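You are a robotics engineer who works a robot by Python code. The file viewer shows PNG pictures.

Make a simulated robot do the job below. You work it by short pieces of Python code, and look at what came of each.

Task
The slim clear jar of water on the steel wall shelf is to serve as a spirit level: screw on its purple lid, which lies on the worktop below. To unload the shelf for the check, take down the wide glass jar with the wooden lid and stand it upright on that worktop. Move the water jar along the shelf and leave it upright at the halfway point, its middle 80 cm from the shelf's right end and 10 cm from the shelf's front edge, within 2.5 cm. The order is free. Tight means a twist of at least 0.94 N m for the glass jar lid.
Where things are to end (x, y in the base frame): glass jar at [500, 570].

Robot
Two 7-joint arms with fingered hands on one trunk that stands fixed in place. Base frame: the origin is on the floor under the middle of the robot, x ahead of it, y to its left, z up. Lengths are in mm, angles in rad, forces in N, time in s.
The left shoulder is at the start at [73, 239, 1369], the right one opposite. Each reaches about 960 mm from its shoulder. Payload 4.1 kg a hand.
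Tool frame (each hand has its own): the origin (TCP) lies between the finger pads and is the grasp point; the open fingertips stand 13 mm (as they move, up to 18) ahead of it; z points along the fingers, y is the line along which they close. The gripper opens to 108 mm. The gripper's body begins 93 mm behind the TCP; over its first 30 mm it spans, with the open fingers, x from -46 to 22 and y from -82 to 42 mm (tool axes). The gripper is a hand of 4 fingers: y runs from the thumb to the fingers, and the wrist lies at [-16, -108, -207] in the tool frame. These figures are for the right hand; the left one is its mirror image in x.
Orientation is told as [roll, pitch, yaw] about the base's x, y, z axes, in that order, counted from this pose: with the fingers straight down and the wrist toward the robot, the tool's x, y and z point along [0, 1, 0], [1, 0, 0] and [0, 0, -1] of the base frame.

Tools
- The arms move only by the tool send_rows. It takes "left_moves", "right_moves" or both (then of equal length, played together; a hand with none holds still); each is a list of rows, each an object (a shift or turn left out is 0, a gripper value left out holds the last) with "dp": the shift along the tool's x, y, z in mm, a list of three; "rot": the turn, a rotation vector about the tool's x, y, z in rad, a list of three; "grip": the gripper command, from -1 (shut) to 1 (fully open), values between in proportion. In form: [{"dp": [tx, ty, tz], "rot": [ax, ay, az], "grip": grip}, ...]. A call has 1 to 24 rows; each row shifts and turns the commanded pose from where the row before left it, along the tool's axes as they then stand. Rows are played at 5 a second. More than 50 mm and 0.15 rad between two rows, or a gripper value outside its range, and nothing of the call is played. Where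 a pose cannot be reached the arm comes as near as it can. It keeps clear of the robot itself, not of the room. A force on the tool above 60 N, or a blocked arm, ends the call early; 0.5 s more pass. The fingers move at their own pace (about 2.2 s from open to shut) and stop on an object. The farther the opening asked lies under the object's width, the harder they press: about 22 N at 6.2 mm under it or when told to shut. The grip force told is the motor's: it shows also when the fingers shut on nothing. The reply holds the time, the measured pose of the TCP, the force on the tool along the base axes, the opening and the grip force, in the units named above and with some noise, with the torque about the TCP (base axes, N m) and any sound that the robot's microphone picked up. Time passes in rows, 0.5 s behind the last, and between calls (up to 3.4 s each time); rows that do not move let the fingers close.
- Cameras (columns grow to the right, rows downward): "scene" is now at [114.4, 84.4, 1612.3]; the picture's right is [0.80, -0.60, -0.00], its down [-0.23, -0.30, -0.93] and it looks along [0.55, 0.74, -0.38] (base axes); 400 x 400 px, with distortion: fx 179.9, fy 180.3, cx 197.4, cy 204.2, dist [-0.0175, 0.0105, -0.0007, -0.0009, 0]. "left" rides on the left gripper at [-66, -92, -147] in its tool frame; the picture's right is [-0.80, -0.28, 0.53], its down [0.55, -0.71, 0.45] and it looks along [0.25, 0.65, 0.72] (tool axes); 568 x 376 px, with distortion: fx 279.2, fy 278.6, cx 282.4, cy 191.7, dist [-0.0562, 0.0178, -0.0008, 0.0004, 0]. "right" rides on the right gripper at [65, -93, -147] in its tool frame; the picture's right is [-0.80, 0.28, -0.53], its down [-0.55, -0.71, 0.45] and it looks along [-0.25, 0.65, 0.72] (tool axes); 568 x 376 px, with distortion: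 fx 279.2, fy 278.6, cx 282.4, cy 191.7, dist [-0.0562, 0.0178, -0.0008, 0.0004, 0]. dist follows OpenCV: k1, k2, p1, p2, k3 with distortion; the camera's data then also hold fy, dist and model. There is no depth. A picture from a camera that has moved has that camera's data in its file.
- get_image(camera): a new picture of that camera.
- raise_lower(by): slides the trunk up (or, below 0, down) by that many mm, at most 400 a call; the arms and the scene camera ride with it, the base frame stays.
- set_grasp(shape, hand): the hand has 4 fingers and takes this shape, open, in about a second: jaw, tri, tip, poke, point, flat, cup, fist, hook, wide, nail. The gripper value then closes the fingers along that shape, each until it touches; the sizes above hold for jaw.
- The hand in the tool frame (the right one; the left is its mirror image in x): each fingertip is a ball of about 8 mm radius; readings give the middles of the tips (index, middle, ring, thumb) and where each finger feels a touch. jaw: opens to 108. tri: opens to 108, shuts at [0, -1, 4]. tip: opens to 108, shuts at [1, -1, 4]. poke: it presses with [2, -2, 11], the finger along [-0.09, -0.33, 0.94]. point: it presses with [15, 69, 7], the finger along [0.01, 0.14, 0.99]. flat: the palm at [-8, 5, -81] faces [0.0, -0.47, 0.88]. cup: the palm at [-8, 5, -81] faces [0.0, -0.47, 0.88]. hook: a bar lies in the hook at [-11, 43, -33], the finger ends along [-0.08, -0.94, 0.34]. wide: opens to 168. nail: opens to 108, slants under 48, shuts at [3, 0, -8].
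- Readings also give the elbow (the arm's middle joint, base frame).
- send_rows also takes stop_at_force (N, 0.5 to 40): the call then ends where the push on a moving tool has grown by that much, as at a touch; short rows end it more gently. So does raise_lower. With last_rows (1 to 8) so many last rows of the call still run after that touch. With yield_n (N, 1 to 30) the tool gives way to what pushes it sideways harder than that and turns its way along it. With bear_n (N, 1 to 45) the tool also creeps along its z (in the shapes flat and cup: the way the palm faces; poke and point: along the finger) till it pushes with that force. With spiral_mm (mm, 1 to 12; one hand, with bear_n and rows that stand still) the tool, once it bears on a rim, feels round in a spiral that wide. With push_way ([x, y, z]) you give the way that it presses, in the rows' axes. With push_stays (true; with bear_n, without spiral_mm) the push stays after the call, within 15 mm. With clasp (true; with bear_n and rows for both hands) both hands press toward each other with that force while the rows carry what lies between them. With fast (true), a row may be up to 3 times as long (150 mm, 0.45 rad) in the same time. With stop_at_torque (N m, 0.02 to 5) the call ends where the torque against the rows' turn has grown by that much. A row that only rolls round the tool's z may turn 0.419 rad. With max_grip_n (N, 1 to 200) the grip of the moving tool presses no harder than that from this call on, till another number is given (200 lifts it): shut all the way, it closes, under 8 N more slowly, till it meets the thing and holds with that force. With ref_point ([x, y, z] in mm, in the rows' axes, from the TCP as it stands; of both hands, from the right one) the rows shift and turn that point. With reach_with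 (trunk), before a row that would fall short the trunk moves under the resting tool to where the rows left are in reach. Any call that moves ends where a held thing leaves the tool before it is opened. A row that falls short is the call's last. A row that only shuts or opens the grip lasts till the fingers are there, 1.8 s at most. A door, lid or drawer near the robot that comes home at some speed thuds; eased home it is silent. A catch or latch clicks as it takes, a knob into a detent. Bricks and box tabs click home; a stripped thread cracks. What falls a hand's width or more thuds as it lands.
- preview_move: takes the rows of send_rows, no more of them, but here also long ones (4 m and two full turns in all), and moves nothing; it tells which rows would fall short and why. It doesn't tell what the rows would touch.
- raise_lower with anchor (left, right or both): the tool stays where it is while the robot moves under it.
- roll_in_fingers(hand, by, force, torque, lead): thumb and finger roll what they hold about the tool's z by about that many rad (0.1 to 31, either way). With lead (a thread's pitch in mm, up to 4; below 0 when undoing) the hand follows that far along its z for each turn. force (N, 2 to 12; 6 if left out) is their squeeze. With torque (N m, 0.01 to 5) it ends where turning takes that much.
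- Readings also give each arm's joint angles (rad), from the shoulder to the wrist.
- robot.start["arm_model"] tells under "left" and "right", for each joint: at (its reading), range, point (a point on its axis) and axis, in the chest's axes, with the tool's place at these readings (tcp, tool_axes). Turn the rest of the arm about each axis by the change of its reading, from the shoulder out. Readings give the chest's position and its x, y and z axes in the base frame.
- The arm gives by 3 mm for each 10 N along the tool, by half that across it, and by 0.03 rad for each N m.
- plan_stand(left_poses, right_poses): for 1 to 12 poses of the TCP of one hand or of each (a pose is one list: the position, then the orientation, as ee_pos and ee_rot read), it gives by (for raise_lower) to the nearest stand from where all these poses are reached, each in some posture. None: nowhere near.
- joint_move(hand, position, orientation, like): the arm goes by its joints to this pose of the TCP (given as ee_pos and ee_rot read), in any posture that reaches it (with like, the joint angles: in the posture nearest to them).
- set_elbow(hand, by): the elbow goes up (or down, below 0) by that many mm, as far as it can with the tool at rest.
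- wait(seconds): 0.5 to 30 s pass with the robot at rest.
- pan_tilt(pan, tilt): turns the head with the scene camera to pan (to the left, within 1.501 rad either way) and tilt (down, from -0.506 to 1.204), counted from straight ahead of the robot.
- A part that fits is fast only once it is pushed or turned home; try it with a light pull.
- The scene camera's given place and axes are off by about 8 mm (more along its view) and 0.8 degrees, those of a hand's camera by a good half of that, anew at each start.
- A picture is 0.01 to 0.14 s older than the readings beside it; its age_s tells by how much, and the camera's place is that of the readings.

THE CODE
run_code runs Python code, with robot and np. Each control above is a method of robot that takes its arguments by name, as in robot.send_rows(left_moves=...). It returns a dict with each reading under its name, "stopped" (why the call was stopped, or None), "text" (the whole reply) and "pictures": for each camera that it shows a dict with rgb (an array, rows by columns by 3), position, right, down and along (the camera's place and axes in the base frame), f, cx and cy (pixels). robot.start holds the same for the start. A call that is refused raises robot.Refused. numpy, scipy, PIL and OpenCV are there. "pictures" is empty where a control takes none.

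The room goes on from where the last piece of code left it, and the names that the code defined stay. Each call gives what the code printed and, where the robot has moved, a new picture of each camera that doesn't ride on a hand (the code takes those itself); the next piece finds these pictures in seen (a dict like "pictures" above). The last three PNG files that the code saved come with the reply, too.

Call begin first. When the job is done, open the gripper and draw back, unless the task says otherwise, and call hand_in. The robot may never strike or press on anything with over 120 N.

Request:
begin()

```text
The code runs in /workdir/runs/start0.
time: 0.0
left_ee_pos: [322.5, 367.8, 1795.7]
left_ee_rot: [-0.002, -0.001, 0.0]
left_wrist_force: [0.1, 0.0, 0.1]
left_ft_torque: [0.04, -0.02, 0.05]
left_gripper_width: 107.7
left_grip_force: 0.0
left_shape: jaw
left_fingertips: [[-8.4, 61.5, 3.8], [9.9, 61.1, 3.6], [27.8, 61.7, 0.5], [6.5, -61.1, 2.4]]
left_joint angles: [0.143, 2.56, 0.916, 1.143, 2.295, -1.967, 0.445]
left_elbow: [55.0, 424.9, 1703.4]
right_ee_pos: [412.0, 16.8, 1818.3]
right_ee_rot: [-0.003, 0.002, 0.0]
right_wrist_force: [0.2, 0.5, 0.4]
right_ft_torque: [-0.01, 0.01, 0.02]
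right_gripper_width: 107.5
right_grip_force: 0.1
right_shape: jaw
right_fingertips: [[8.6, 61.2, 3.6], [-9.6, 62.2, 3.8], [-28.0, 61.9, -0.2], [-7.4, -60.3, 2.0]]
right_joint angles: [2.752, 0.621, -1.302, 0.967, 1.963, -2.011, 1.059]
right_elbow: [211.8, -211.6, 1766.4]
trunk travel left (down, up): [-875.0, 65.0]
chest position: [2.5, 1.5, 1368.1]
chest axes: [[1.0, -0.0002, -0.0018], [0.0002, 1.0, -0.0015], [0.0018, 0.0015, 1.0]]
head pan, tilt: [0.929, 0.387]
at 0 s; pictures: scene
```

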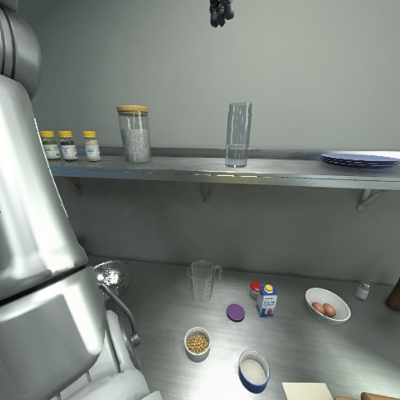

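```python
import numpy as np, cv2, json
from PIL import Image
for k,v in robot.start.items():
    if k not in('pictures',): print(k, v)
def save(p,name,scale=1):
    im=Image.fromarray(p['rgb'].astype('uint8'))
    if scale!=1: im=im.resize((int(im.width*scale),int(im.height*scale)),Image.LANCZOS)
    im.save(name)
p=robot.start['pictures']['scene']
print({k:v for k,v in p.items() if k!='rgb'})
save(p,'s.png',3)
r=robot.get_image(camera='left'); print(r.keys())
print({k:v for k,v in r['pictures']['left'].items() if k!='rgb'})
save(r['pictures']['left'],'l.png',2)
r=robot.get_image(camera='right')
save(r['pictures']['right'],'r.png',2)
```

```text
stopped None
text time: 0.0
left_ee_pos: [322.5, 367.8, 1795.7]
left_ee_rot: [-0.002, -0.001, 0.0]
left_wrist_force: [0.1, 0.0, 0.1]
left_ft_torque: [0.04, -0.02, 0.05]
left_gripper_width: 107.7
left_grip_force: 0.0
left_shape: jaw
left_fingertips: [[-8.4, 61.5, 3.8], [9.9, 61.1, 3.6], [27.8, 61.7, 0.5], [6.5, -61.1, 2.4]]
left_joint angles: [0.143, 2.56, 0.916, 1.143, 2.295, -1.967, 0.445]
left_elbow: [55.0, 424.9, 1703.4]
right_ee_pos: [412.0, 16.8, 1818.3]
right_ee_rot: [-0.003, 0.002, 0.0]
right_wrist_force: [0.2, 0.5, 0.4]
right_ft_torque: [-0.01, 0.01, 0.02]
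right_gripper_width: 107.5
right_grip_force: 0.1
right_shape: jaw
right_fingertips: [[8.6, 61.2, 3.6], [-9.6, 62.2, 3.8], [-28.0, 61.9, -0.2], [-7.4, -60.3, 2.0]]
right_joint angles: [2.752, 0.621, -1.302, 0.967, 1.963, -2.011, 1.059]
right_elbow: [211.8, -211.6, 1766.4]
trunk travel left (down, up): [-875.0, 65.0]
chest position: [2.5, 1.5, 1368.1]
chest axes: [[1.0, -0.0002, -0.0018], [0.0002, 1.0, -0.0015], [0.0018, 0.0015, 1.0]]
head pan, tilt: [0.929, 0.387]
time 0.0
left_ee_pos [322.5, 367.8, 1795.7]
left_ee_rot [-0.002, -0.001, 0.0]
left_wrist_force [0.1, 0.0, 0.1]
left_ft_torque [0.04, -0.02, 0.05]
left_gripper_width 107.7
left_grip_force 0.0
left_shape jaw
left_fingertips [[-8.4, 61.5, 3.8], [9.9, 61.1, 3.6], [27.8, 61.7, 0.5], [6.5, -61.1, 2.4]]
left_joint angles [0.143, 2.56, 0.916, 1.143, 2.295, -1.967, 0.445]
left_elbow [55.0, 424.9, 1703.4]
right_ee_pos [412.0, 16.8, 1818.3]
right_ee_rot [-0.003, 0.002, 0.0]
right_wrist_force [0.2, 0.5, 0.4]
right_ft_torque [-0.01, 0.01, 0.02]
right_gripper_width 107.5
right_grip_force 0.1
right_shape jaw
right_fingertips [[8.6, 61.2, 3.6], [-9.6, 62.2, 3.8], [-28.0, 61.9, -0.2], [-7.4, -60.3, 2.0]]
right_joint angles [2.752, 0.621, -1.302, 0.967, 1.963, -2.011, 1.059]
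right_elbow [211.8, -211.6, 1766.4]
trunk travel left (down, up) [-875.0, 65.0]
chest position [2.5, 1.5, 1368.1]
chest axes [[1.0, -0.0002, -0.0018], [0.0002, 1.0, -0.0015], [0.0018, 0.0015, 1.0]]
head pan, tilt [0.929, 0.387]
arm_model {'left': {'at': [0.14259, 2.56057, 0.91665, 1.14249, 2.29458, -1.96734, 0.44436], 'range': [[-1.15192, 2.96706], [-0.40143, 2.56563], [-2.56563, 2.56563], [0.03491, 2.51327], [-2.86234, 2.86234], [-2.00713, 2.00713], [-3.00197, 3.00197]], 'point': [[67.5, 163.7, 0.7], [70.6, 237.2, 1.0], [60.0, 300.3, 96.4], [51.6, 425.9, 335.1], [87.6, 408.7, 437.8], [206.3, 378.4, 636.9], [239.6, 378.5, 593.1]], 'axis': [[0.0005, -0.9549, -0.2969], [0.9896, -0.0422, 0.1375], [0.092, -0.5496, -0.8303], [0.8526, 0.4742, -0.2195], [-0.4297, 0.3973, -0.8108], [-0.3419, -0.9027, -0.2612], [-0.6049, -0.0013, 0.7963]], 'slides': [False, False, False, False, False, False, False], 'tcp': [315.4, 362.5, 430.3], 'tool_axes': [[-0.0005, 1.0, 0.0013], [1.0, 0.0005, 0.0039], [0.0039, 0.0013, -1.0]]}, 'right': {'at': [2.75186, 0.62081, -1.30132, 0.96674, 1.9628, -2.01097, 1.05872], 'range': [[-1.15192, 2.96706], [-0.40143, 2.56563], [-2.56563, 2.56563], [0.03491, 2.51327], [-2.86234, 2.86234], [-2.00713, 2.00713], [-3.00197, 3.00197]], 'point': [[67.5, -167.7, 0.2], [75.7, -228.9, 40.1], [116.9, -233.9, 147.2], [208.9, -214.4, 400.1], [230.7, -150.0, 486.9], [297.6, -5.2, 657.8], [330.8, -5.1, 614.0]], 'axis': [[-0.0005, -0.9558, 0.2941], [0.9257, -0.1118, -0.3614], [0.3588, -0.0433, 0.9324], [-0.9242, -0.1566, 0.3484], [0.0961, 0.7875, 0.6087], [0.6948, -0.491, 0.5256], [0.6039, 0.0014, -0.797]], 'slides': [False, False, False, False, False, False, False], 'tcp': [406.4, 11.4, 451.2], 'tool_axes': [[0.0001, 1.0, 0.0019], [1.0, -0.0001, 0.0027], [0.0027, 0.0019, -1.0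]]}}
{'position': array([ 114.4,   84.4, 1612.3]), 'right': array([ 8.004e-01, -5.994e-01, -6.000e-04]), 'down': array([-0.2278, -0.3032, -0.9253]), 'along': array([ 0.5545,  0.7408, -0.3792]), 'f': 179.9, 'cx': 197.4, 'cy': 204.2, 'fy': 180.3, 'dist': array([-0.0175,  0.0105, -0.0007, -0.0009,  0.    ]), 'model': 'radial', 'age_s': 0.03}
dict_keys(['stopped', 'text', 'taken', 'pictures'])
{'position': array([ 228.5,  302.7, 1943.9]), 'right': array([-0.2831, -0.7994, -0.5298]), 'down': array([-0.7059,  0.5477, -0.4492]), 'along': array([ 0.6493,  0.2468, -0.7194]), 'f': 279.2, 'cx': 282.4, 'cy': 191.7, 'fy': 278.6, 'dist': array([-0.0562,  0.0178, -0.0008,  0.0004,  0.    ]), 'model': 'radial', 'age_s': 0.022}
at 0 s; pictures: s.png, l.png, r.png
```

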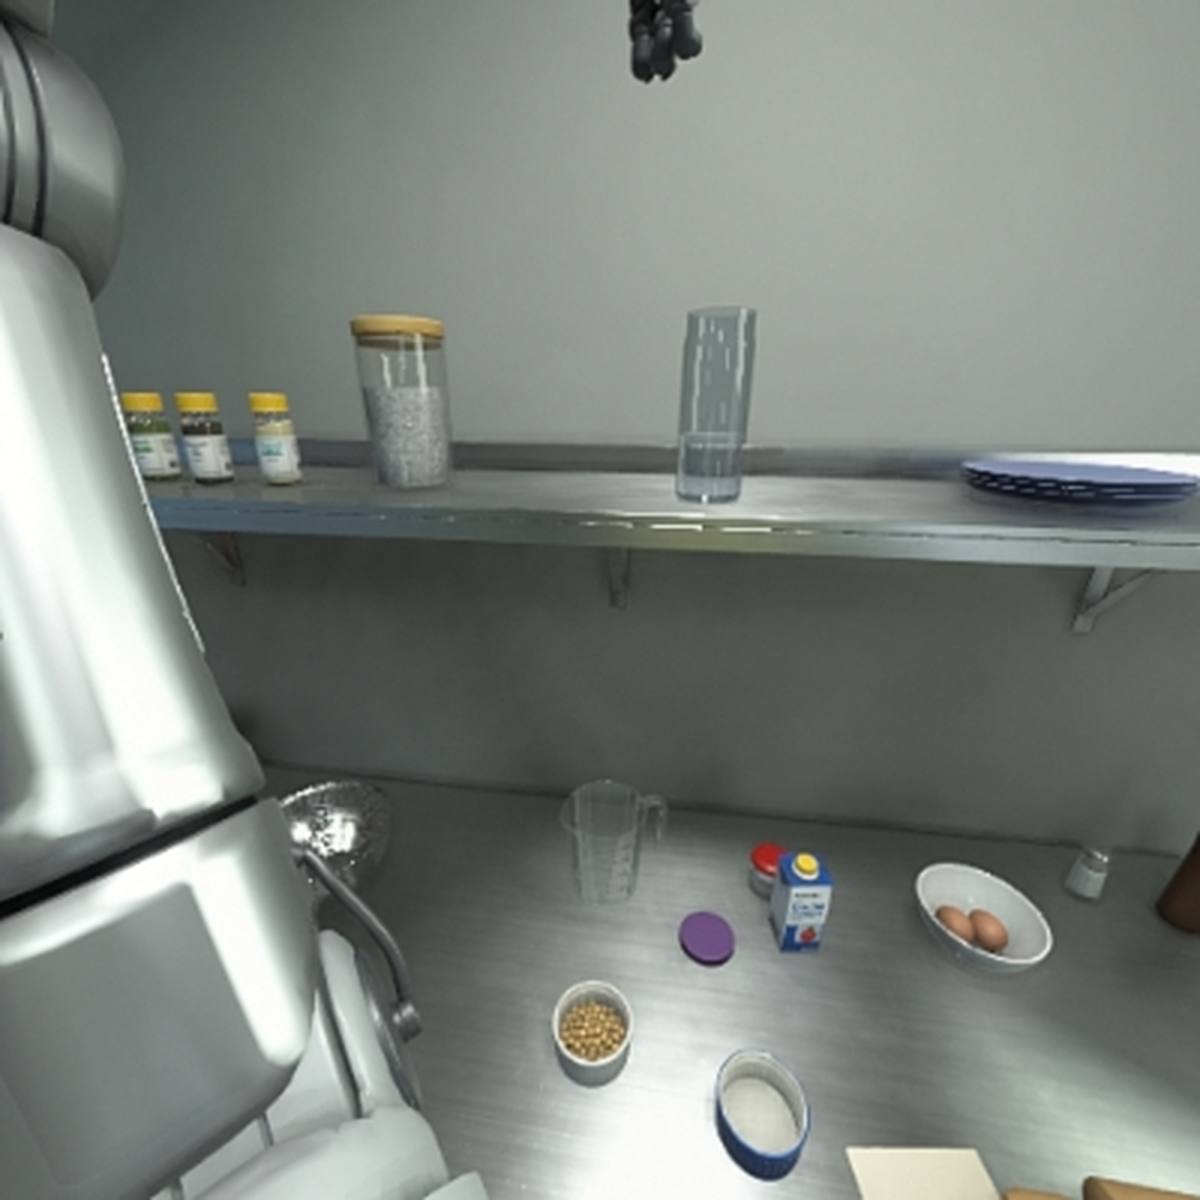

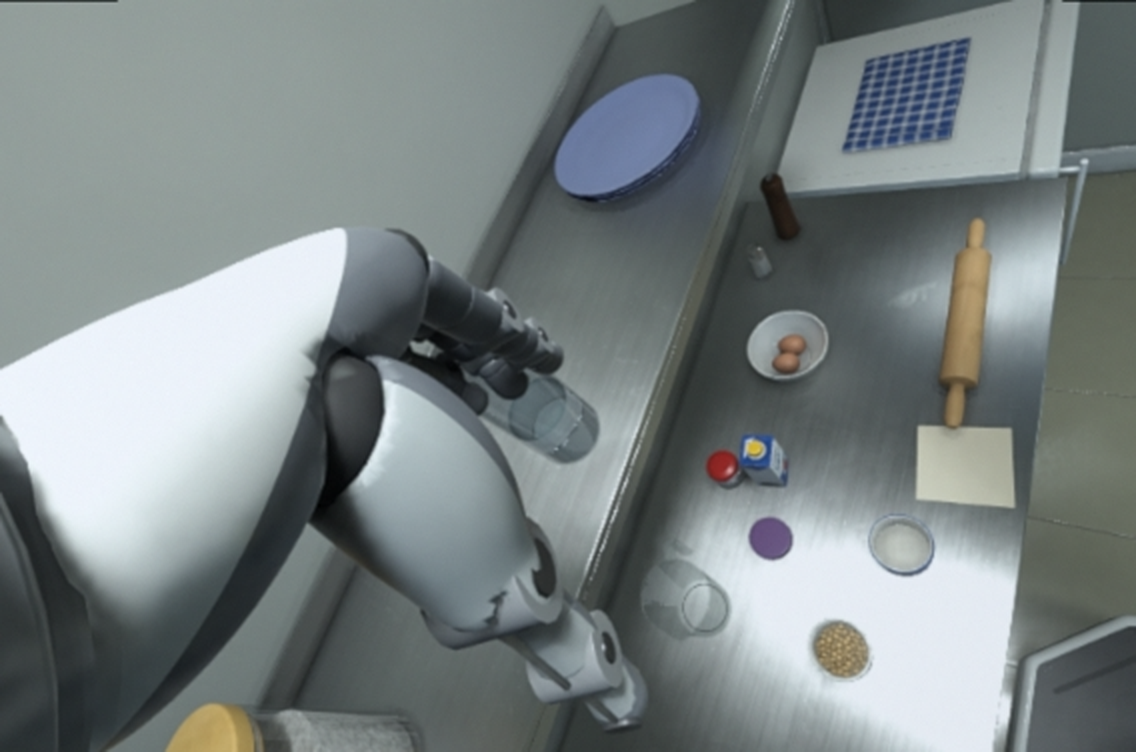

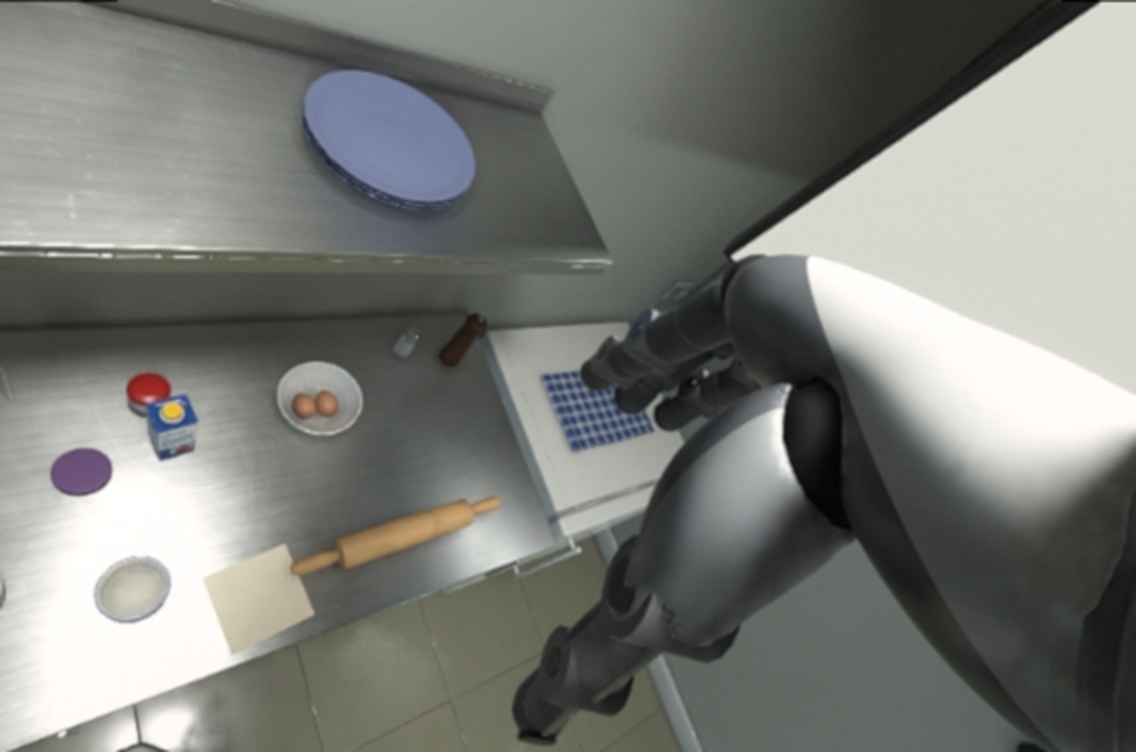

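```python
from scipy.spatial.transform import Rotation as Rot
from PIL import ImageDraw
np.set_printoptions(precision=3,suppress=True,linewidth=160)
def K(p): return np.array([[p['f'],0,p['cx']],[0,p.get('fy',p['f']),p['cy']],[0,0,1.]])
def Rc(p): return np.array([p['right'],p['down'],p['along']],float)
def ray(p,u,v):
    x=cv2.undistortPoints(np.array([[[u,v]]],float),K(p),np.array(p['dist'],float))[0,0]
    d=Rc(p).T@np.array([x[0],x[1],1.]); return np.array(p['position'],float),d/np.linalg.norm(d)
def proj(p,X):
    X=np.atleast_2d(np.array(X,float)); c=(X-np.array(p['position']))@Rc(p).T
    return cv2.projectPoints(c,np.zeros(3),np.zeros(3),K(p),np.array(p['dist'],float))[0][:,0]
def onz(p,u,v,z):
    o,d=ray(p,u,v); return o+d*(z-o[2])/d[2]
def tri(*obs):
    A=np.zeros((3,3));b=np.zeros(3);rs=[]
    for p,u,v in obs:
        o,d=ray(p,u,v);M=np.eye(3)-np.outer(d,d);A+=M;b+=M@o;rs.append((o,M))
    X=np.linalg.solve(A,b)
    return X,[round(float(np.linalg.norm(M@(X-o))),1) for o,M in rs]
def pic(c): return robot.get_image(camera=c)['pictures'][c]
S0=robot.start['pictures']['scene'];L0=pic('left');R0=pic('right')
def sc(p,u,v,s): return (p,(u+.5)/s-.5,(v+.5)/s-.5)
print('lid',tri(sc(S0,707,936,3),sc(L0,771,537,2),sc(R0,81,470,2)))
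print('yellowcap',tri(sc(S0,806,863,3),sc(L0,755,448,2),sc(R0,173,410,2)))
print('red',tri(sc(S0,770,856,3),sc(L0,722,465,2),sc(R0,148,387,2)))
print('paper corner',tri(sc(S0,846,1148,3),sc(L0,917,499,2),sc(R0,204,579,2)))
print('shelf back top right corner',tri(sc(L0,604,6,2),sc(R0,553,93,2)))
print('shelf back bottom right corner',tri(sc(L0,616,27,2),sc(R0,541,113,2)))
print('plate',tri(sc(S0,1080,470,3),sc(L0,628,135,2),sc(R0,389,137,2)))
print('waterjar bottom',tri(sc(S0,709,492,3),sc(L0,570,433,2)))
print('wood lid',tri(sc(S0,398,319,3),sc(L0,205,745,2)))
print('peas',tri(sc(S0,594,1015,3),sc(L0,843,650,2)))
print('ramekin',tri(sc(S0,762,1097,3),sc(L0,901,545,2),sc(R0,133,589,2)))
```

```text
lid (array([561.655, 402.922, 910.125]), [7.8, 11.1, 8.3])
yellowcap (array([ 669.135,  337.535, 1031.43 ]), [8.0, 9.1, 9.1])
red (array([707.818, 410.058, 958.889]), [9.9, 10.6, 9.1])
paper corner (array([508.425, 162.73 , 891.328]), [8.0, 9.3, 11.4])
shelf back top right corner (array([1198.781,  135.269, 1548.997]), [8.3, 8.3])
shelf back bottom right corner (array([1196.925,  134.124, 1511.076]), [8.4, 8.4])
plate (array([ 873.203,  240.052, 1539.013]), [1.6, 6.4, 5.0])
waterjar bottom (array([ 553.694,  465.506, 1516.637]), [2.3, 2.3])
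wood lid (array([ 357.299,  750.713, 1687.409]), [11.8, 11.8])
peas (array([353.205, 392.961, 962.2  ]), [5.4, 5.4])
ramekin (array([445.862, 229.986, 947.433]), [6.5, 8.3, 11.0])
at 0 s; pictures: none, as the robot has not moved
```

```python
views={}
for nm,(pa,ti) in dict(a=(0.3,0.35),b=(-0.3,0.5),c=(1.45,0.5),d=(0.75,0.95)).items():
    r=robot.pan_tilt(pan=pa,tilt=ti)
    views[nm]=pic('scene')
im=np.vstack([np.hstack([views['a']['rgb'],views['b']['rgb']]),np.hstack([views['c']['rgb'],views['d']['rgb']])])
Image.fromarray(im).resize((1600,1600),Image.LANCZOS).save('m.png')
print(r['text'])
```

```text
time: 6.5
left_ee_pos: [322.3, 368.0, 1795.8]
left_ee_rot: [-0.004, -0.001, 0.0]
left_wrist_force: [-0.2, -0.3, 0.5]
left_ft_torque: [0.03, 0.01, 0.02]
left_gripper_width: 107.7
left_grip_force: 0.0
left_shape: jaw
left_fingertips: [[-8.4, 61.5, 3.8], [9.9, 61.1, 3.6], [27.8, 61.7, 0.5], [6.5, -61.1, 2.4]]
left_joint angles: [0.141, 2.56, 0.916, 1.14, 2.295, -1.969, 0.443]
left_elbow: [56.5, 428.6, 1706.2]
right_ee_pos: [411.7, 16.8, 1818.4]
right_ee_rot: [-0.003, 0.002, 0.0]
right_wrist_force: [0.3, 0.5, -0.9]
right_ft_torque: [0.0, 0.01, -0.03]
right_gripper_width: 107.5
right_grip_force: 0.1
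right_shape: jaw
right_fingertips: [[8.6, 61.2, 3.6], [-9.6, 62.2, 3.8], [-28.0, 61.9, -0.2], [-7.4, -60.3, 2.0]]
right_joint angles: [2.752, 0.62, -1.3, 0.965, 1.962, -2.012, 1.058]
right_elbow: [211.7, -209.6, 1766.4]
trunk travel left (down, up): [-875.0, 65.0]
chest position: [2.4, 1.5, 1368.1]
chest axes: [[1.0, 0.0, -0.0018], [0.0, 1.0, -0.0015], [0.0018, 0.0015, 1.0]]
head pan, tilt: [0.752, 0.949]
at 6 s; pictures: scene, m.png
```

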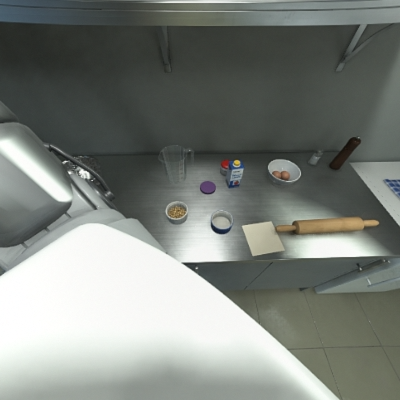

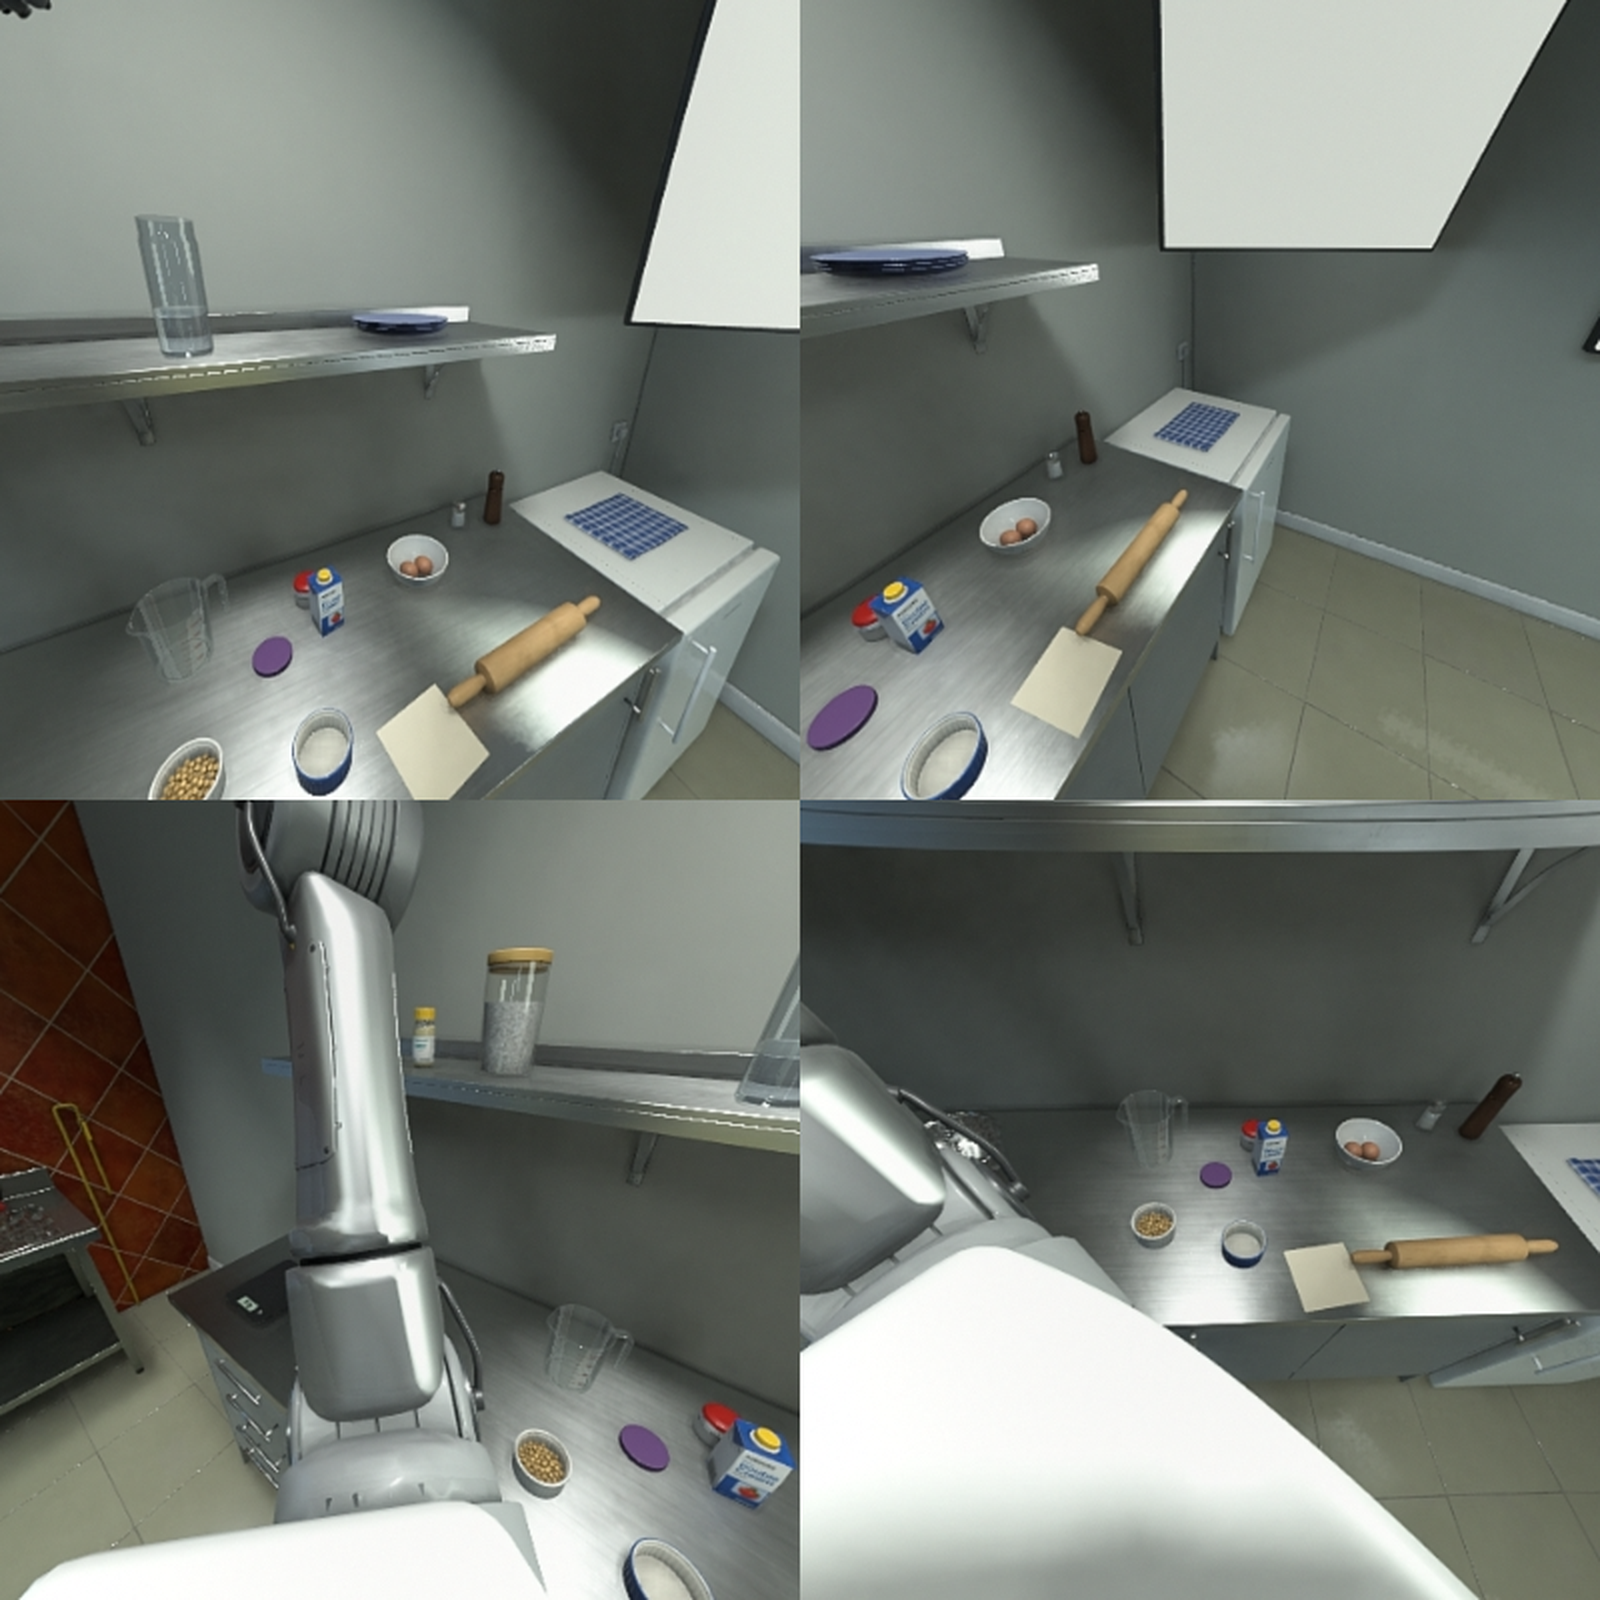

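```python
from scipy.optimize import least_squares
AM=robot.start['arm_model']
RREF=np.array([[0,1,0],[1,0,0],[0,0,-1.]]).T
def e2R(e): return Rot.from_euler('xyz',e).as_matrix()@RREF
def R2e(R): return Rot.from_matrix(R@RREF.T).as_euler('xyz')
ST={}
def upd(r):
    for k,v in r.items():
        if k not in('pictures','text'): ST[k]=v
    return r
upd(robot.start); upd(r)
print(list(r.keys()))
def pose(h): return np.array(ST[h+'_ee_pos'],float),e2R(ST[h+'_ee_rot'])
def fk(h,q,chest=None):
    m=AM[h];R=np.eye(3);t=np.zeros(3);pts=[]
    for i in range(7):
        a=np.array(m['axis'][i]);a=a/np.linalg.norm(a);p=np.array(m['point'][i])
        pts.append(R@p+t)
        Ri=Rot.from_rotvec(a*(q[i]-m['at'][i])).as_matrix()
        t=t+R@(p-Ri@p);R=R@Ri
    c=np.array(ST['chest position'] if chest is None else chest,float);C=np.array(ST['chest axes']).T
    return C@(R@np.array(m['tcp'])+t)+c, C@R@np.array(m['tool_axes']).T, np.array(pts)@C.T+c
for h in('left','right'):
    print(fk(h,ST[h+'_joint angles']),ST[h+'_elbow'])
def crop(p,u,v,w,s,name=None):
    im=Image.fromarray(p['rgb']).crop((u-w,v-w,u+w,v+w)).resize((2*w*s,2*w*s),Image.BICUBIC)
    if name: im.save(name)
    return im
Sa,Sb,Sc,Sd=[views[k] for k in 'abcd']
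print('front right top corner',tri(sc(R0,608,253,2),sc(Sa,555,336,2),sc(Sb,1098-800,265,2)))
print('back right top corner',tri(sc(L0,604,6,2),sc(R0,553,93,2),sc(Sa,467,307,2)))
for z in (1500,1510):
  print(z,[onz(*sc(R0,u,v,2),z) for u,v in((608,253),(300,252),(0,243))],[onz(*sc(L0,u,v,2),z) for u,v in((780,0),(690,320),(570,620))],onz(*sc(Sc,262,1060-800,2),z))
print('worktop',[onz(*sc(R0,u,v,2),900) for u,v in((555,541),(0,740),(0,328),(480,314))],[onz(*sc(L0,u,v,2),900) for u,v in((1066,180),(995,750))])
print([ (k,views[k]['position']) for k in views])
```

```text
['stopped', 'text', 'time', 'left_ee_pos', 'left_ee_rot', 'left_wrist_force', 'left_ft_torque', 'left_gripper_width', 'left_grip_force', 'left_shape', 'left_fingertips', 'left_joint angles', 'left_elbow', 'right_ee_pos', 'right_ee_rot', 'right_wrist_force', 'right_ft_torque', 'right_gripper_width', 'right_grip_force', 'right_shape', 'right_fingertips', 'right_joint angles', 'right_elbow', 'trunk travel left (down, up)', 'chest position', 'chest axes', 'head pan, tilt', 'pictures']
(array([ 318.822,  365.627, 1796.968]), array([[-0.001,  1.   , -0.   ],
       [ 1.   ,  0.001, -0.002],
       [-0.002, -0.   , -1.   ]]), array([[  69.901,  165.201, 1368.433],
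       [  72.968,  238.703, 1368.612],
       [  62.661,  301.996, 1463.917],
       [  55.027,  428.095, 1702.38 ],
       [  91.311,  411.385, 1805.061],
       [ 210.58 ,  382.102, 2003.974],
       [ 243.696,  382.085, 1960.035]])) [56.5, 428.6, 1706.2]
(array([ 409.34 ,   13.684, 1818.853]), array([[-0.   ,  1.   ,  0.001],
       [ 1.   ,  0.   ,  0.001],
       [ 0.001,  0.001, -1.   ]]), array([[  69.9  , -166.2  , 1368.43 ],
       [  78.169, -227.34 , 1408.408],
       [ 119.559, -232.085, 1515.447],
       [ 211.958, -211.992, 1768.156],
       [ 233.868, -147.556, 1854.902],
       [ 300.93 ,   -2.683, 2025.677],
       [ 334.049,   -2.627, 1981.815]])) [211.7, -209.6, 1766.4]
front right top corner (array([1011.173,  -69.852, 1496.17 ]), [2.5, 1.6, 4.0])
back right top corner (array([1209.487,  139.094, 1541.503]), [11.2, 8.2, 10.2])
1500 [array([1004.378,  -66.062, 1500.   ]), array([ 687.696,  224.958, 1500.   ]), array([ 535.708,  376.795, 1500.   ])] [array([ 982.497,  -29.482, 1500.   ]), array([ 605.027,  305.387, 1500.   ]), array([ 395.426,  532.653, 1500.   ])] [-138.331 1051.141 1500.   ]
1510 [array([ 989.709,  -62.881, 1510.   ]), array([ 679.826,  221.891, 1510.   ]), array([ 531.101,  370.468, 1510.   ])] [array([ 965.511,  -21.999, 1510.   ]), array([ 596.545,  305.327, 1510.   ]), array([ 391.666,  527.472, 1510.   ])] [-118.149  956.961 1510.   ]
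worktop [array([ 876.348, -406.178,  900.   ]), array([237.83 , 234.515, 900.   ]), array([687.274, 641.654, 900.   ]), array([1318.586,   -2.656,  900.   ])] [array([ 882.998, -403.539,  900.   ]), array([183.942, 289.388, 900.   ])]
[('a', array([ 151.3,   32.8, 1616.1])), ('b', array([ 148.5,  -27.3, 1600.8])), ('c', array([  65.1,  101.8, 1600.8])), ('d', array([ 110.4,   56.2, 1559.9]))]
at 6 s; pictures: none, as the robot has not moved
```

```python
U=np.array([1,-1,0])/2**.5;N=np.array([1,1,0])/2**.5;Z=np.array([0,0,1.])
def W(u,n,z): return U*u+N*n+Z*z
def un(X): X=np.array(X,float);return np.round(np.stack([X@U,X@N,X@Z],-1),1)
def Rz(a): return Rot.from_rotvec([0,0,a]).as_matrix()
def down(yawdeg): return Rz(np.radians(yawdeg))@RREF
def side(h,azdeg,pitchdeg=0):
    a=np.radians(azdeg);p=np.radians(pitchdeg)
    z=np.array([np.cos(a)*np.cos(p),np.sin(a)*np.cos(p),-np.sin(p)])
    y=np.array([np.sin(a),-np.cos(a),0])*(1 if h=='right' else -1)
    return np.array([np.cross(y,z),y,z]).T
def mkrows(p0,R0,p1,R1,step=30,rstep=0.1,n=None,ease=False):
    rv=Rot.from_matrix(R0.T@R1).as_rotvec();d=p1-p0
    if n is None: n=max(1,int(np.ceil(max(np.linalg.norm(d)/step,np.linalg.norm(rv)/rstep))))
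    w=np.ones(n)
    if ease and n>=2:
        w=np.array([.3,.7]+[1]*(n-1)+[.7,.3])
    w=w/w.sum()
    rows=[];R=R0.copy()
    for f in w:
        rows.append({'dp':(R.T@d*f).tolist(),'rot':(rv*f).tolist()})
        R=R@Rot.from_rotvec(rv*f).as_matrix()
    return rows
def st(h):
    p,R=pose(h)
    print(h,'t',ST['time'],'unz',un(p),'rot',ST[h+'_ee_rot'],'F',ST[h+'_wrist_force'],'T',ST[h+'_ft_torque'],'w',ST[h+'_gripper_width'],'gf',ST[h+'_grip_force'],'q',ST[h+'_joint angles'],'elb',un(ST[h+'_elbow']),'chest z',ST['chest position'][2])
BASEK=set(ST.keys())
def extra(r):
    for l in r['text'].split('\n'):
        if l.split(':')[0] not in BASEK: print('  >>',l)
def send(h,rows,**kw):
    for i in range(0,len(rows),24):
        r=upd(robot.send_rows(**{h+'_moves':rows[i:i+24]},**kw)); extra(r)
        if r['stopped']: print('STOPPED',r['stopped']);break
    return r
def move(h,p=None,R=None,step=30,rstep=0.1,ease=False,grip=None,show=True,**kw):
    p0,R0=pose(h)
    rows=mkrows(p0,R0,p0 if p is None else np.array(p,float),R0 if R is None else R,step,rstep,ease=ease)
    if grip is not None: rows[0]['grip']=grip
    r=send(h,rows,**kw)
    if show: st(h)
    return r
def prev(h,*poses):
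    p0,R0=pose(h);rows=[]
    for p,R in poses:
        rows+=mkrows(p0,R0,np.array(p,float),R,n=1);p0,R0=np.array(p,float),R
    r=robot.preview_move(**{h+'_moves':rows});print(r['text']);return r
def ik(h,p,R,q0,chest=None,wq=1.0):
    lo,hi=np.array(AM[h]['range']).T
    q0=np.clip(np.array(q0,float),lo+1e-3,hi-1e-3)
    def f(q):
        pp,RR,_=fk(h,q,chest)
        return np.r_[pp-p,300*Rot.from_matrix(RR@R.T).as_rotvec(),wq*(q-q0)]
    s=least_squares(f,q0,bounds=(lo,hi),max_nfev=60)
    return s.x,np.linalg.norm(s.fun[:6])
print(un(pose('left')[0]),un(pose('right')[0]))
r=prev('left',(W(-80,480,1795),down(45)))
print({k:v for k,v in r.items() if k!='text'})
r=prev('left',(W(-150,480,1795),down(80)))
```

```text
[ -32.3  488.1 1795.8] [ 279.2  303.  1818.4]
left hand would fall short: row 1 (row 1: joint 2, 6 at its end (1 is at the shoulder); short by 32.0 mm and 0.524 rad; another posture of the arm reaches the last pose; with reach_with the robot looks for a place from which the rows are in reach)
left fingertips at the last pose, as now bent (base frame): [[330.0, 431.0, 1792.0], [317.0, 444.0, 1792.0], [305.0, 458.0, 1796.0], [233.0, 356.0, 1794.0]]
{'stopped': None, 'left hand would fall short': 'row 1 (row 1: joint 2, 6 at its end (1 is at the shoulder); short by 32.0 mm and 0.524 rad; another posture of the arm reaches the last pose; with reach_with the robot looks for a place from which the rows are in reach)', 'left fingertips at the last pose, as now bent (base frame)': [[330.0, 431.0, 1792.0], [317.0, 444.0, 1792.0], [305.0, 458.0, 1796.0], [233.0, 356.0, 1794.0]], 'pictures': {}}
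left hand would fall short: row 1 (row 1: joint 2, 6 at its end (1 is at the shoulder); short by 99.0 mm and 1.169 rad; another posture of the arm reaches the last pose; with reach_with the robot looks for a place from which the rows are in reach)
left fingertips at the last pose, as now bent (base frame): [[251.0, 502.0, 1792.0], [232.0, 505.0, 1792.0], [214.0, 509.0, 1796.0], [214.0, 385.0, 1794.0]]
at 6 s; pictures: scene
```

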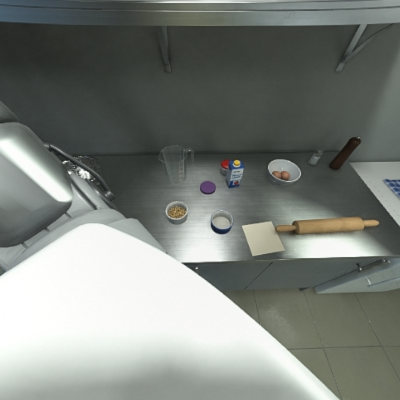

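```python
BOX={'shelf':([-860,645,1460],[760,945,1502]),'top':([-1000,330,0],[920,945,902]),'wall':([-3000,940,0],[3000,1200,3000])}
CYL={'water':(62,721,1500,1700,40),'wide':(-278,783,1500,1720,60),'plates':(447,787,1500,1545,125),'spice':(-440,770,1500,1620,30)}
def spheres(h,q,chest=None):
    p,R,pts=fk(h,q,chest);S=[]
    for t in np.linspace(0,1,6): S.append((pts[1]*(1-t)+pts[3]*t,62,'upper'))
    for t in np.linspace(0,1,7): S.append((pts[3]*(1-t)+pts[5]*t,65-15*t,'fore'))
    m=1 if h=='right' else -1
    for c,rr,nm in [((-16,-76,-163),48,'hand'),((-14,-35,-120),42,'hand'),((-12,0,-90),40,'hand'),((65,-93,-147),30,'cam')]:
        S.append((p+R@np.array([c[0]*m,c[1],c[2]]),rr,nm))
    return S,p,R
def sd(X):
    x=np.array([X@U,X@N,X[2]]);out={}
    for k,(lo,hi) in BOX.items():
        d=np.maximum(np.array(lo)-x,x-np.array(hi));out[k]=np.linalg.norm(np.maximum(d,0))+min(d.max(),0)
    for k,(u,n,z0,z1,rr) in CYL.items():
        d=np.array([np.hypot(x[0]-u,x[1]-n)-rr,max(z0-x[2],x[2]-z1)]);out[k]=np.linalg.norm(np.maximum(d,0))+min(d.max(),0)
    return out
def clear(h,q,chest=None,skip=(),tips=False):
    S,p,R=spheres(h,q,chest);best=(1e9,)
    if tips:
        for c in((0,62,0),(0,-62,0),(-28*(1 if h=='right' else -1),62,0)): S.append((p+R@np.array(c),15,'tip'))
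    for X,rr,nm in S:
        for k,d in sd(X).items():
            if k not in skip and d-rr<best[0]: best=(round(d-rr),nm,k)
    return best
def margin(h,q):
    lo,hi=np.array(AM[h]['range']).T;return np.minimum(q-lo,hi-q).min()
def sols(h,p,R,chest=None,n=25,seed=0,skip=(),show=True):
    rg=np.random.default_rng(seed);lo,hi=np.array(AM[h]['range']).T;out=[]
    for i in range(n):
        q,e=ik(h,p,R,lo+(hi-lo)*(0.1+0.8*rg.random(7)),chest,wq=2)
        if e<3 and all(np.abs(q-o).max()>0.35 for o in out): out.append(q)
    out.sort(key=lambda q:-margin(h,q))
    if show:
      for q in out[:10]: print(q.round(2),'m %.2f'%margin(h,q),'elb',un(fk(h,q,chest)[2][3]),clear(h,q,chest,skip))
    return out
import time;t0=time.time()
CH=np.array([2.5,1.5,1428.])
print('wide grasp');s=sols('left',W(-278,783,1600),side('left',55),CH,skip=('wide',))
print('wide pre');s=sols('left',W(-250,560,1620),side('left',55),CH,skip=('wide',))
print('screw');s=sols('left',W(62,721,1700),down(20),CH,skip=('water',))
print('hold');s=sols('right',W(62,721,1570),side('right',80),CH,skip=('water',))
print(time.time()-t0)
```

```text
wide grasp
[ 0.96  0.52  0.86  1.99 -0.98 -1.24  1.47] m 0.53 elb [   2.9  563.9 1282.9] (3, 'fore', 'shelf')
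[ 1.55  0.27  1.32  1.99 -1.06 -0.65  0.95] m 0.52 elb [ 158.7  513.7 1453.4] (29, 'fore', 'shelf')
[ 1.81  0.26  1.5   2.01 -0.92 -0.45  0.6 ] m 0.50 elb [ 174.4  481.4 1546.9] (35, 'hand', 'shelf')
[ 2.09  0.3   1.67  2.09 -0.41 -0.37 -0.15] m 0.42 elb [ 154.5  442.3 1649.1] (35, 'hand', 'shelf')
[ 2.29  0.37  1.8   2.19  0.06 -0.46 -0.77] m 0.33 elb [ 117.   414.6 1714.7] (35, 'hand', 'shelf')
[ 2.51  0.49  1.97  2.25  0.43 -0.65 -1.29] m 0.26 elb [  52.1  387.6 1774.9] (35, 'hand', 'shelf')
[ 0.61  0.79  0.94  2.27  2.5   1.62 -1.69] m 0.24 elb [-157.7  558.6 1245.2] (5, 'fore', 'shelf')
[ 0.95  0.5   1.12  2.29  2.42  1.26 -2.05] m 0.22 elb [   0.   559.7 1272.2] (5, 'fore', 'shelf')
[ 0.73  2.35 -1.01  2.26  0.55 -1.74 -2.68] m 0.21 elb [-383.1  375.2 1657.3] (35, 'hand', 'shelf')
[ 1.6   2.2  -1.65  2.24  0.29 -1.91 -3.  ] m 0.00 elb [-419.4  413.7 1554.7] (34, 'hand', 'shelf')
wide pre
screw
[ 2.66  0.38  2.19  1.13 -2.3  -1.31 -0.48] m 0.30 elb [  63.1  320.8 1797.7] (174, 'hand', 'wall')
[2.68 0.36 1.97 1.48 1.   1.28 2.26] m 0.29 elb [  59.7  308.1 1803.1] (174, 'hand', 'wall')
[ 2.28  0.3   1.46  1.08 -1.6  -1.75 -0.63] m 0.26 elb [ 134.1  395.  1713.5] (174, 'hand', 'wall')
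[-0.59  2.38  1.28  1.31  1.77 -1.65  0.69] m 0.19 elb [-218.3  477.8 1690.7] (171, 'fore', 'wide')
[-0.45  2.45  0.89  0.89 -1.17  1.57 -2.89] m 0.11 elb [-207.   461.1 1710.6] (174, 'hand', 'wall')
[ 1.97  1.41 -0.89  1.08 -1.86  1.97 -2.8 ] m 0.04 elb [-185.3  550.5 1644.2] (106, 'fore', 'shelf')
[2.96 0.65 2.44 1.35 0.36 1.03 2.67] m 0.01 elb [ -75.3  305.1 1840.9] (174, 'hand', 'wall')
[-0.2   2.56  0.57  1.3   2.16 -1.38  0.57] m 0.01 elb [-209.3  411.  1747.6] (174, 'hand', 'wall')
[2.07 0.33 1.17 1.51 1.71 2.01 2.1 ] m 0.00 elb [ 147.   444.  1656.8] (174, 'hand', 'wall')
[-0.25  2.57  0.37  0.94 -0.81  1.41 -2.97] m 0.00 elb [-201.9  423.4 1741.5] (174, 'hand', 'wall')
hold
[ 1.95  0.01 -1.44  1.33  0.17 -0.93 -2.89] m 0.11 elb [ 338.9  257.1 1545.5] (16, 'hand', 'shelf')
[ 1.85 -0.04 -0.95  1.23 -2.86  0.94 -0.35] m 0.00 elb [ 338.2  262.5 1521.6] (16, 'hand', 'shelf')
[ 2.84 -0.22 -2.57  1.3   0.1  -0.48 -1.2 ] m 0.00 elb [ 100.   181.8 1695.3] (16, 'hand', 'shelf')
[ 1.43 -0.4  -0.71  1.23 -0.19 -0.97  2.5 ] m 0.00 elb [ 253.9  271.4 1354.5] (16, 'hand', 'shelf')
8.157913208007812
at 6 s; pictures: none, as the robot has not moved
```

```python
t0=time.time()
for cz in (1428,1330):
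  for az,pt in ((60,0),(80,0),(100,0),(120,0),(90,20)):
    print('hold',cz,az,pt);s=sols('right',W(62,721,1590),side('right',az,pt),np.array([2.5,1.5,cz]),n=20,skip=('water',))
print(time.time()-t0)
```

```text
hold 1428 60 0
[ 2.73 -0.2  -1.99  0.91 -1.88  0.8   0.33] m 0.20 elb [ 114.3  196.7 1682.6] (37, 'hand', 'shelf')
[ 1.79 -0.31 -1.02  1.1  -0.04 -1.35  2.98] m 0.02 elb [ 250.5  284.  1459.9] (37, 'hand', 'shelf')
[ 2.07 -0.15 -1.    1.06 -2.86  1.3  -0.19] m 0.00 elb [ 259.6  266.6 1569.4] (37, 'hand', 'shelf')
[ 1.7  -0.39 -0.49  1.17  2.86  1.33 -0.67] m 0.00 elb [ 241.1  284.  1437.1] (37, 'hand', 'shelf')
[ 2.02 -0.16 -1.34  1.19  0.29 -1.33 -3.  ] m 0.00 elb [ 267.7  272.5 1543.8] (37, 'hand', 'shelf')
hold 1428 80 0
[ 2.47  0.02 -1.72  1.14 -2.48  0.66  0.43] m 0.39 elb [ 229.3  208.2 1691.3] (36, 'hand', 'shelf')
[ 2.09  0.04 -1.2   1.18 -2.69  0.86 -0.1 ] m 0.18 elb [ 319.   244.2 1602.4] (36, 'hand', 'shelf')
[ 1.98  0.02 -1.43  1.32  0.21 -0.91 -2.91] m 0.09 elb [ 336.2  254.2 1559.5] (36, 'hand', 'shelf')
[ 1.83 -0.06 -0.85  1.21 -2.86  0.95 -0.46] m 0.00 elb [ 335.1  264.6 1514.5] (36, 'hand', 'shelf')
[ 1.48 -0.4  -0.67  1.22 -0.16 -0.98  2.48] m 0.00 elb [ 252.   274.9 1369. ] (36, 'hand', 'shelf')
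hold 1428 100 0
[ 1.77  0.01 -0.87  1.05 -2.36  0.45 -0.93] m 0.41 elb [ 367.7  255.5 1500.3] (35, 'hand', 'shelf')
[ 2.5   0.01 -2.28  1.05 -0.78 -0.41 -0.95] m 0.29 elb [ 237.1  208.4 1690.5] (35, 'hand', 'shelf')
[ 1.58 -0.15 -0.52  1.05 -2.44  0.6  -1.32] m 0.25 elb [ 338.9  267.4 1424.6] (35, 'hand', 'shelf')
[ 1.5  -0.23 -0.73  1.26  0.31 -0.67  2.28] m 0.17 elb [ 314.4  269.4 1387.2] (35, 'hand', 'shelf')
[ 2.21  0.12 -1.5   1.13 -2.76  0.31  0.28] m 0.10 elb [ 321.2  222.7 1645.1] (35, 'hand', 'shelf')
[ 2.67 -0.11 -2.22  1.25  2.86  0.55  1.83] m 0.00 elb [ 159.3  197.9 1697.3] (35, 'hand', 'shelf')
[ 1.43 -0.4  -0.11  1.07 -2.61  0.75 -1.71] m 0.00 elb [ 269.7  272.4 1364.3] (35, 'hand', 'shelf')
hold 1428 120 0
[ 1.96  0.09 -1.28  1.12  2.09 -0.04  1.36] m 0.49 elb [ 360.6  244.  1565.2] (32, 'hand', 'shelf')
[ 1.87  0.07 -1.33  1.13  1.12  0.03  2.26] m 0.47 elb [ 368.5  249.8 1531.7] (32, 'hand', 'shelf')
[ 2.33 -0.04 -2.14  0.68 -1.75 -0.58 -0.17] m 0.37 elb [ 261.8  238.4 1638.6] (32, 'hand', 'shelf')
[ 1.71 -0.08 -0.98  0.75 -0.7   0.36 -2.6 ] m 0.32 elb [ 343.2  267.  1463.7] (32, 'hand', 'shelf')
[ 2.14  0.06 -1.55  0.78 -2.59 -0.32  0.08] m 0.27 elb [ 316.8  240.7 1612.1] (32, 'hand', 'shelf')
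[ 1.63 -0.18 -0.64  0.68 -1.19  0.51 -2.45] m 0.22 elb [ 321.8  272.8 1437.4] (32, 'hand', 'shelf')
[ 1.77 -0.01 -1.22  0.85 -0.18  0.24 -2.88] m 0.12 elb [ 356.6  261.  1488.6] (32, 'hand', 'shelf')
[ 1.51 -0.4  -0.19  1.09  0.95 -0.8   1.27] m 0.00 elb [ 262.3  277.4 1386.2] (32, 'hand', 'shelf')
[ 1.83  0.03 -1.34  0.98  0.34  0.14  3.  ] m 0.00 elb [ 364.3  255.5 1509.3] (32, 'hand', 'shelf')
[ 1.56 -0.4   0.05  0.68 -1.91  0.78 -2.45] m 0.00 elb [ 265.6  279.6 1403.2] (32, 'hand', 'shelf')
hold 1428 90 20
[ 2.19  0.09 -1.35  0.93 -1.85  0.58 -0.92] m 0.49 elb [ 312.9  228.  1639.9] (68, 'hand', 'shelf')
[ 2.56  0.05 -2.14  0.99 -0.74  0.1  -1.23] m 0.41 elb [ 228.4  192.  1712. ] (68, 'hand', 'shelf')
[ 1.91 -0.03 -0.79  0.97 -2.3   0.88 -1.15] m 0.37 elb [ 331.4  259.2 1546.3] (67, 'hand', 'shelf')
[ 1.99  0.05 -1.24  1.29  0.72 -0.8   2.63] m 0.37 elb [ 342.8  248.1 1572.5] (68, 'hand', 'shelf')
[ 1.65 -0.33 -0.55  1.19  0.33 -1.13  2.01] m 0.07 elb [ 266.8  281.9 1428.5] (68, 'hand', 'shelf')
[ 2.86 -0.18 -2.35  1.19  2.86  0.13  1.93] m 0.00 elb [  95.5  170.5 1706.7] (68, 'hand', 'shelf')
[ 1.65 -0.38 -0.08  1.06 -2.86  1.14 -1.6 ] m 0.00 elb [ 261.1  282.5 1430.1] (68, 'hand', 'shelf')
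hold 1330 60 0
[ 2.73 -0.12 -1.93  0.75 -1.71  0.77 -0.01] m 0.24 elb [ 132.7  185.9 1606.4] (37, 'hand', 'shelf')
[ 2.06 -0.22 -1.03  1.01  0.24 -1.3   2.99] m 0.02 elb [ 239.7  272.6 1454.2] (37, 'hand', 'shelf')
[ 2.29 -0.08 -1.41  1.1   0.59 -1.2  -3.  ] m 0.00 elb [ 240.9  243.9 1533.1] (37, 'hand', 'shelf')
[ 2.16 -0.16 -0.77  0.9  -2.86  1.25 -0.42] m 0.00 elb [ 240.1  257.9 1500.9] (37, 'hand', 'shelf')
[ 1.92 -0.4  -0.67  0.92 -0.11 -1.29  2.74] m 0.00 elb [ 204.9  282.2 1395.4] (37, 'hand', 'shelf')
hold 1330 80 0
[ 2.18  0.05 -1.08  0.99 -2.47  0.79 -0.37] m 0.39 elb [ 302.5  232.2 1538.9] (36, 'hand', 'shelf')
[ 2.59  0.05 -1.8   0.94 -2.05  0.46  0.11] m 0.37 elb [ 209.6  182.5 1625. ] (36, 'hand', 'shelf')
[ 1.9  -0.11 -0.95  1.18  0.25 -0.97  2.83] m 0.17 elb [ 305.6  270.3 1426.7] (36, 'hand', 'shelf')
[ 2.16  0.07 -1.4   1.23  0.45 -0.82 -3.  ] m 0.00 elb [ 314.2  235.5 1526.5] (36, 'hand', 'shelf')
[ 1.87 -0.16 -0.47  1.05 -2.86  0.98 -0.83] m 0.00 elb [ 299.5  272.3 1422.5] (36, 'hand', 'shelf')
[ 1.73 -0.4  -0.48  1.1  -0.03 -1.02  2.39] m 0.00 elb [ 234.5  284.4 1346.2] (36, 'hand', 'shelf')
hold 1330 100 0
[ 2.24  0.15 -1.71  1.   -0.23 -0.13 -2.1 ] m 0.55 elb [ 325.9  216.1 1555.8] (35, 'hand', 'shelf')
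[ 2.27  0.15 -1.74  0.94 -0.56 -0.07 -1.72] m 0.55 elb [ 317.2  213.4 1564.6] (35, 'hand', 'shelf')
[ 2.11  0.11 -1.22  0.84 -1.74  0.26 -1.03] m 0.51 elb [ 336.   231.2 1522. ] (35, 'hand', 'shelf')
[ 1.87 -0.04 -0.64  0.86 -2.14  0.54 -1.29] m 0.36 elb [ 335.9  260.7 1435.6] (35, 'hand', 'shelf')
[ 1.8  -0.08 -0.84  1.16  0.53 -0.62  2.45] m 0.32 elb [ 332.8  267.1 1404.1] (35, 'hand', 'shelf')
[ 2.64  0.03 -2.04  1.11  2.86  0.28  1.66] m 0.00 elb [ 195.6  179.5 1627.5] (35, 'hand', 'shelf')
[ 1.69 -0.4   0.13  0.92 -2.62  0.82 -1.75] m 0.00 elb [ 254.6  283.6 1345.8] (35, 'hand', 'shelf')
[ 1.67 -0.4  -0.27  1.12  0.37 -0.84  1.9 ] m 0.00 elb [ 245.4  283.7 1334.9] (35, 'hand', 'shelf')
hold 1330 120 0
[ 2.32  0.06 -1.92  0.96  1.53  0.43  2.6 ] m 0.40 elb [ 285.6  222.9 1561.7] (32, 'hand', 'shelf')
[ 1.9  -0.03 -0.79  0.96  1.62 -0.43  1.48] m 0.37 elb [ 332.8  259.6 1444.9] (32, 'hand', 'shelf')
[ 1.9  -0.11 -0.88  0.52 -0.72  0.51 -2.52] m 0.29 elb [ 306.3  269.2 1431.6] (32, 'hand', 'shelf')
[ 2.44 -0.09 -2.31  0.46 -1.85 -0.66  0.24] m 0.25 elb [ 225.8  231.1 1558.1] (32, 'hand', 'shelf')
[ 1.87 -0.18 -0.57  0.47 -1.09  0.6  -2.46] m 0.23 elb [ 292.4  274.1 1419.3] (32, 'hand', 'shelf')
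[ 1.99 -0.   -1.31  0.68 -0.01  0.36 -2.8 ] m 0.20 elb [ 325.4  256.8 1463.6] (32, 'hand', 'shelf')
[ 1.84 -0.32  0.14  0.45 -1.81  0.78 -2.44] m 0.08 elb [ 262.7  280.5 1401.2] (32, 'hand', 'shelf')
[ 1.79 -0.4   0.08  0.9   0.94 -0.88  1.23] m 0.00 elb [ 240.9  284.  1374.4] (32, 'hand', 'shelf')
[ 2.18  0.06 -1.28  0.76  2.86 -0.32  0.77] m 0.00 elb [ 306.6  233.5 1534.5] (32, 'hand', 'shelf')
[ 1.86 -0.4   0.49  0.48 -2.14  0.86 -2.47] m 0.00 elb [ 244.5  282.5 1394.9] (32, 'hand', 'shelf')
hold 1330 90 20
[ 2.48  0.09 -1.86  0.74 -0.79  0.4  -1.44] m 0.49 elb [ 252.2  196.3 1606.9] (68, 'hand', 'shelf')
[ 2.37  0.09 -1.54  0.69 -1.23  0.54 -1.32] m 0.49 elb [ 271.9  210.3 1584.8] (67, 'hand', 'shelf')
[ 2.16  0.01 -0.91  0.69 -1.9   0.8  -1.32] m 0.41 elb [ 292.1  239.  1530.1] (67, 'hand', 'shelf')
[ 2.4   0.13 -1.6   1.14  1.25 -0.5   2.65] m 0.35 elb [ 278.5  198.1 1599.7] (68, 'hand', 'shelf')
[ 2.06 -0.08 -0.54  0.71 -2.24  0.93 -1.4 ] m 0.32 elb [ 289.1  255.6 1492.3] (67, 'hand', 'shelf')
[ 1.91 -0.33 -0.33  0.99  0.42 -1.15  1.9 ] m 0.07 elb [ 236.6  280.7 1412.1] (68, 'hand', 'shelf')
[ 2.81 -0.07 -2.22  0.96  2.86 -0.17  1.77] m 0.00 elb [ 130.6  163.8 1630.5] (68, 'hand', 'shelf')
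[ 1.93 -0.36  0.17  0.82 -2.86  1.14 -1.68] m 0.00 elb [ 239.6  279.3 1421.2] (68, 'hand', 'shelf')
25.998281002044678
at 6 s; pictures: none, as the robot has not moved
```

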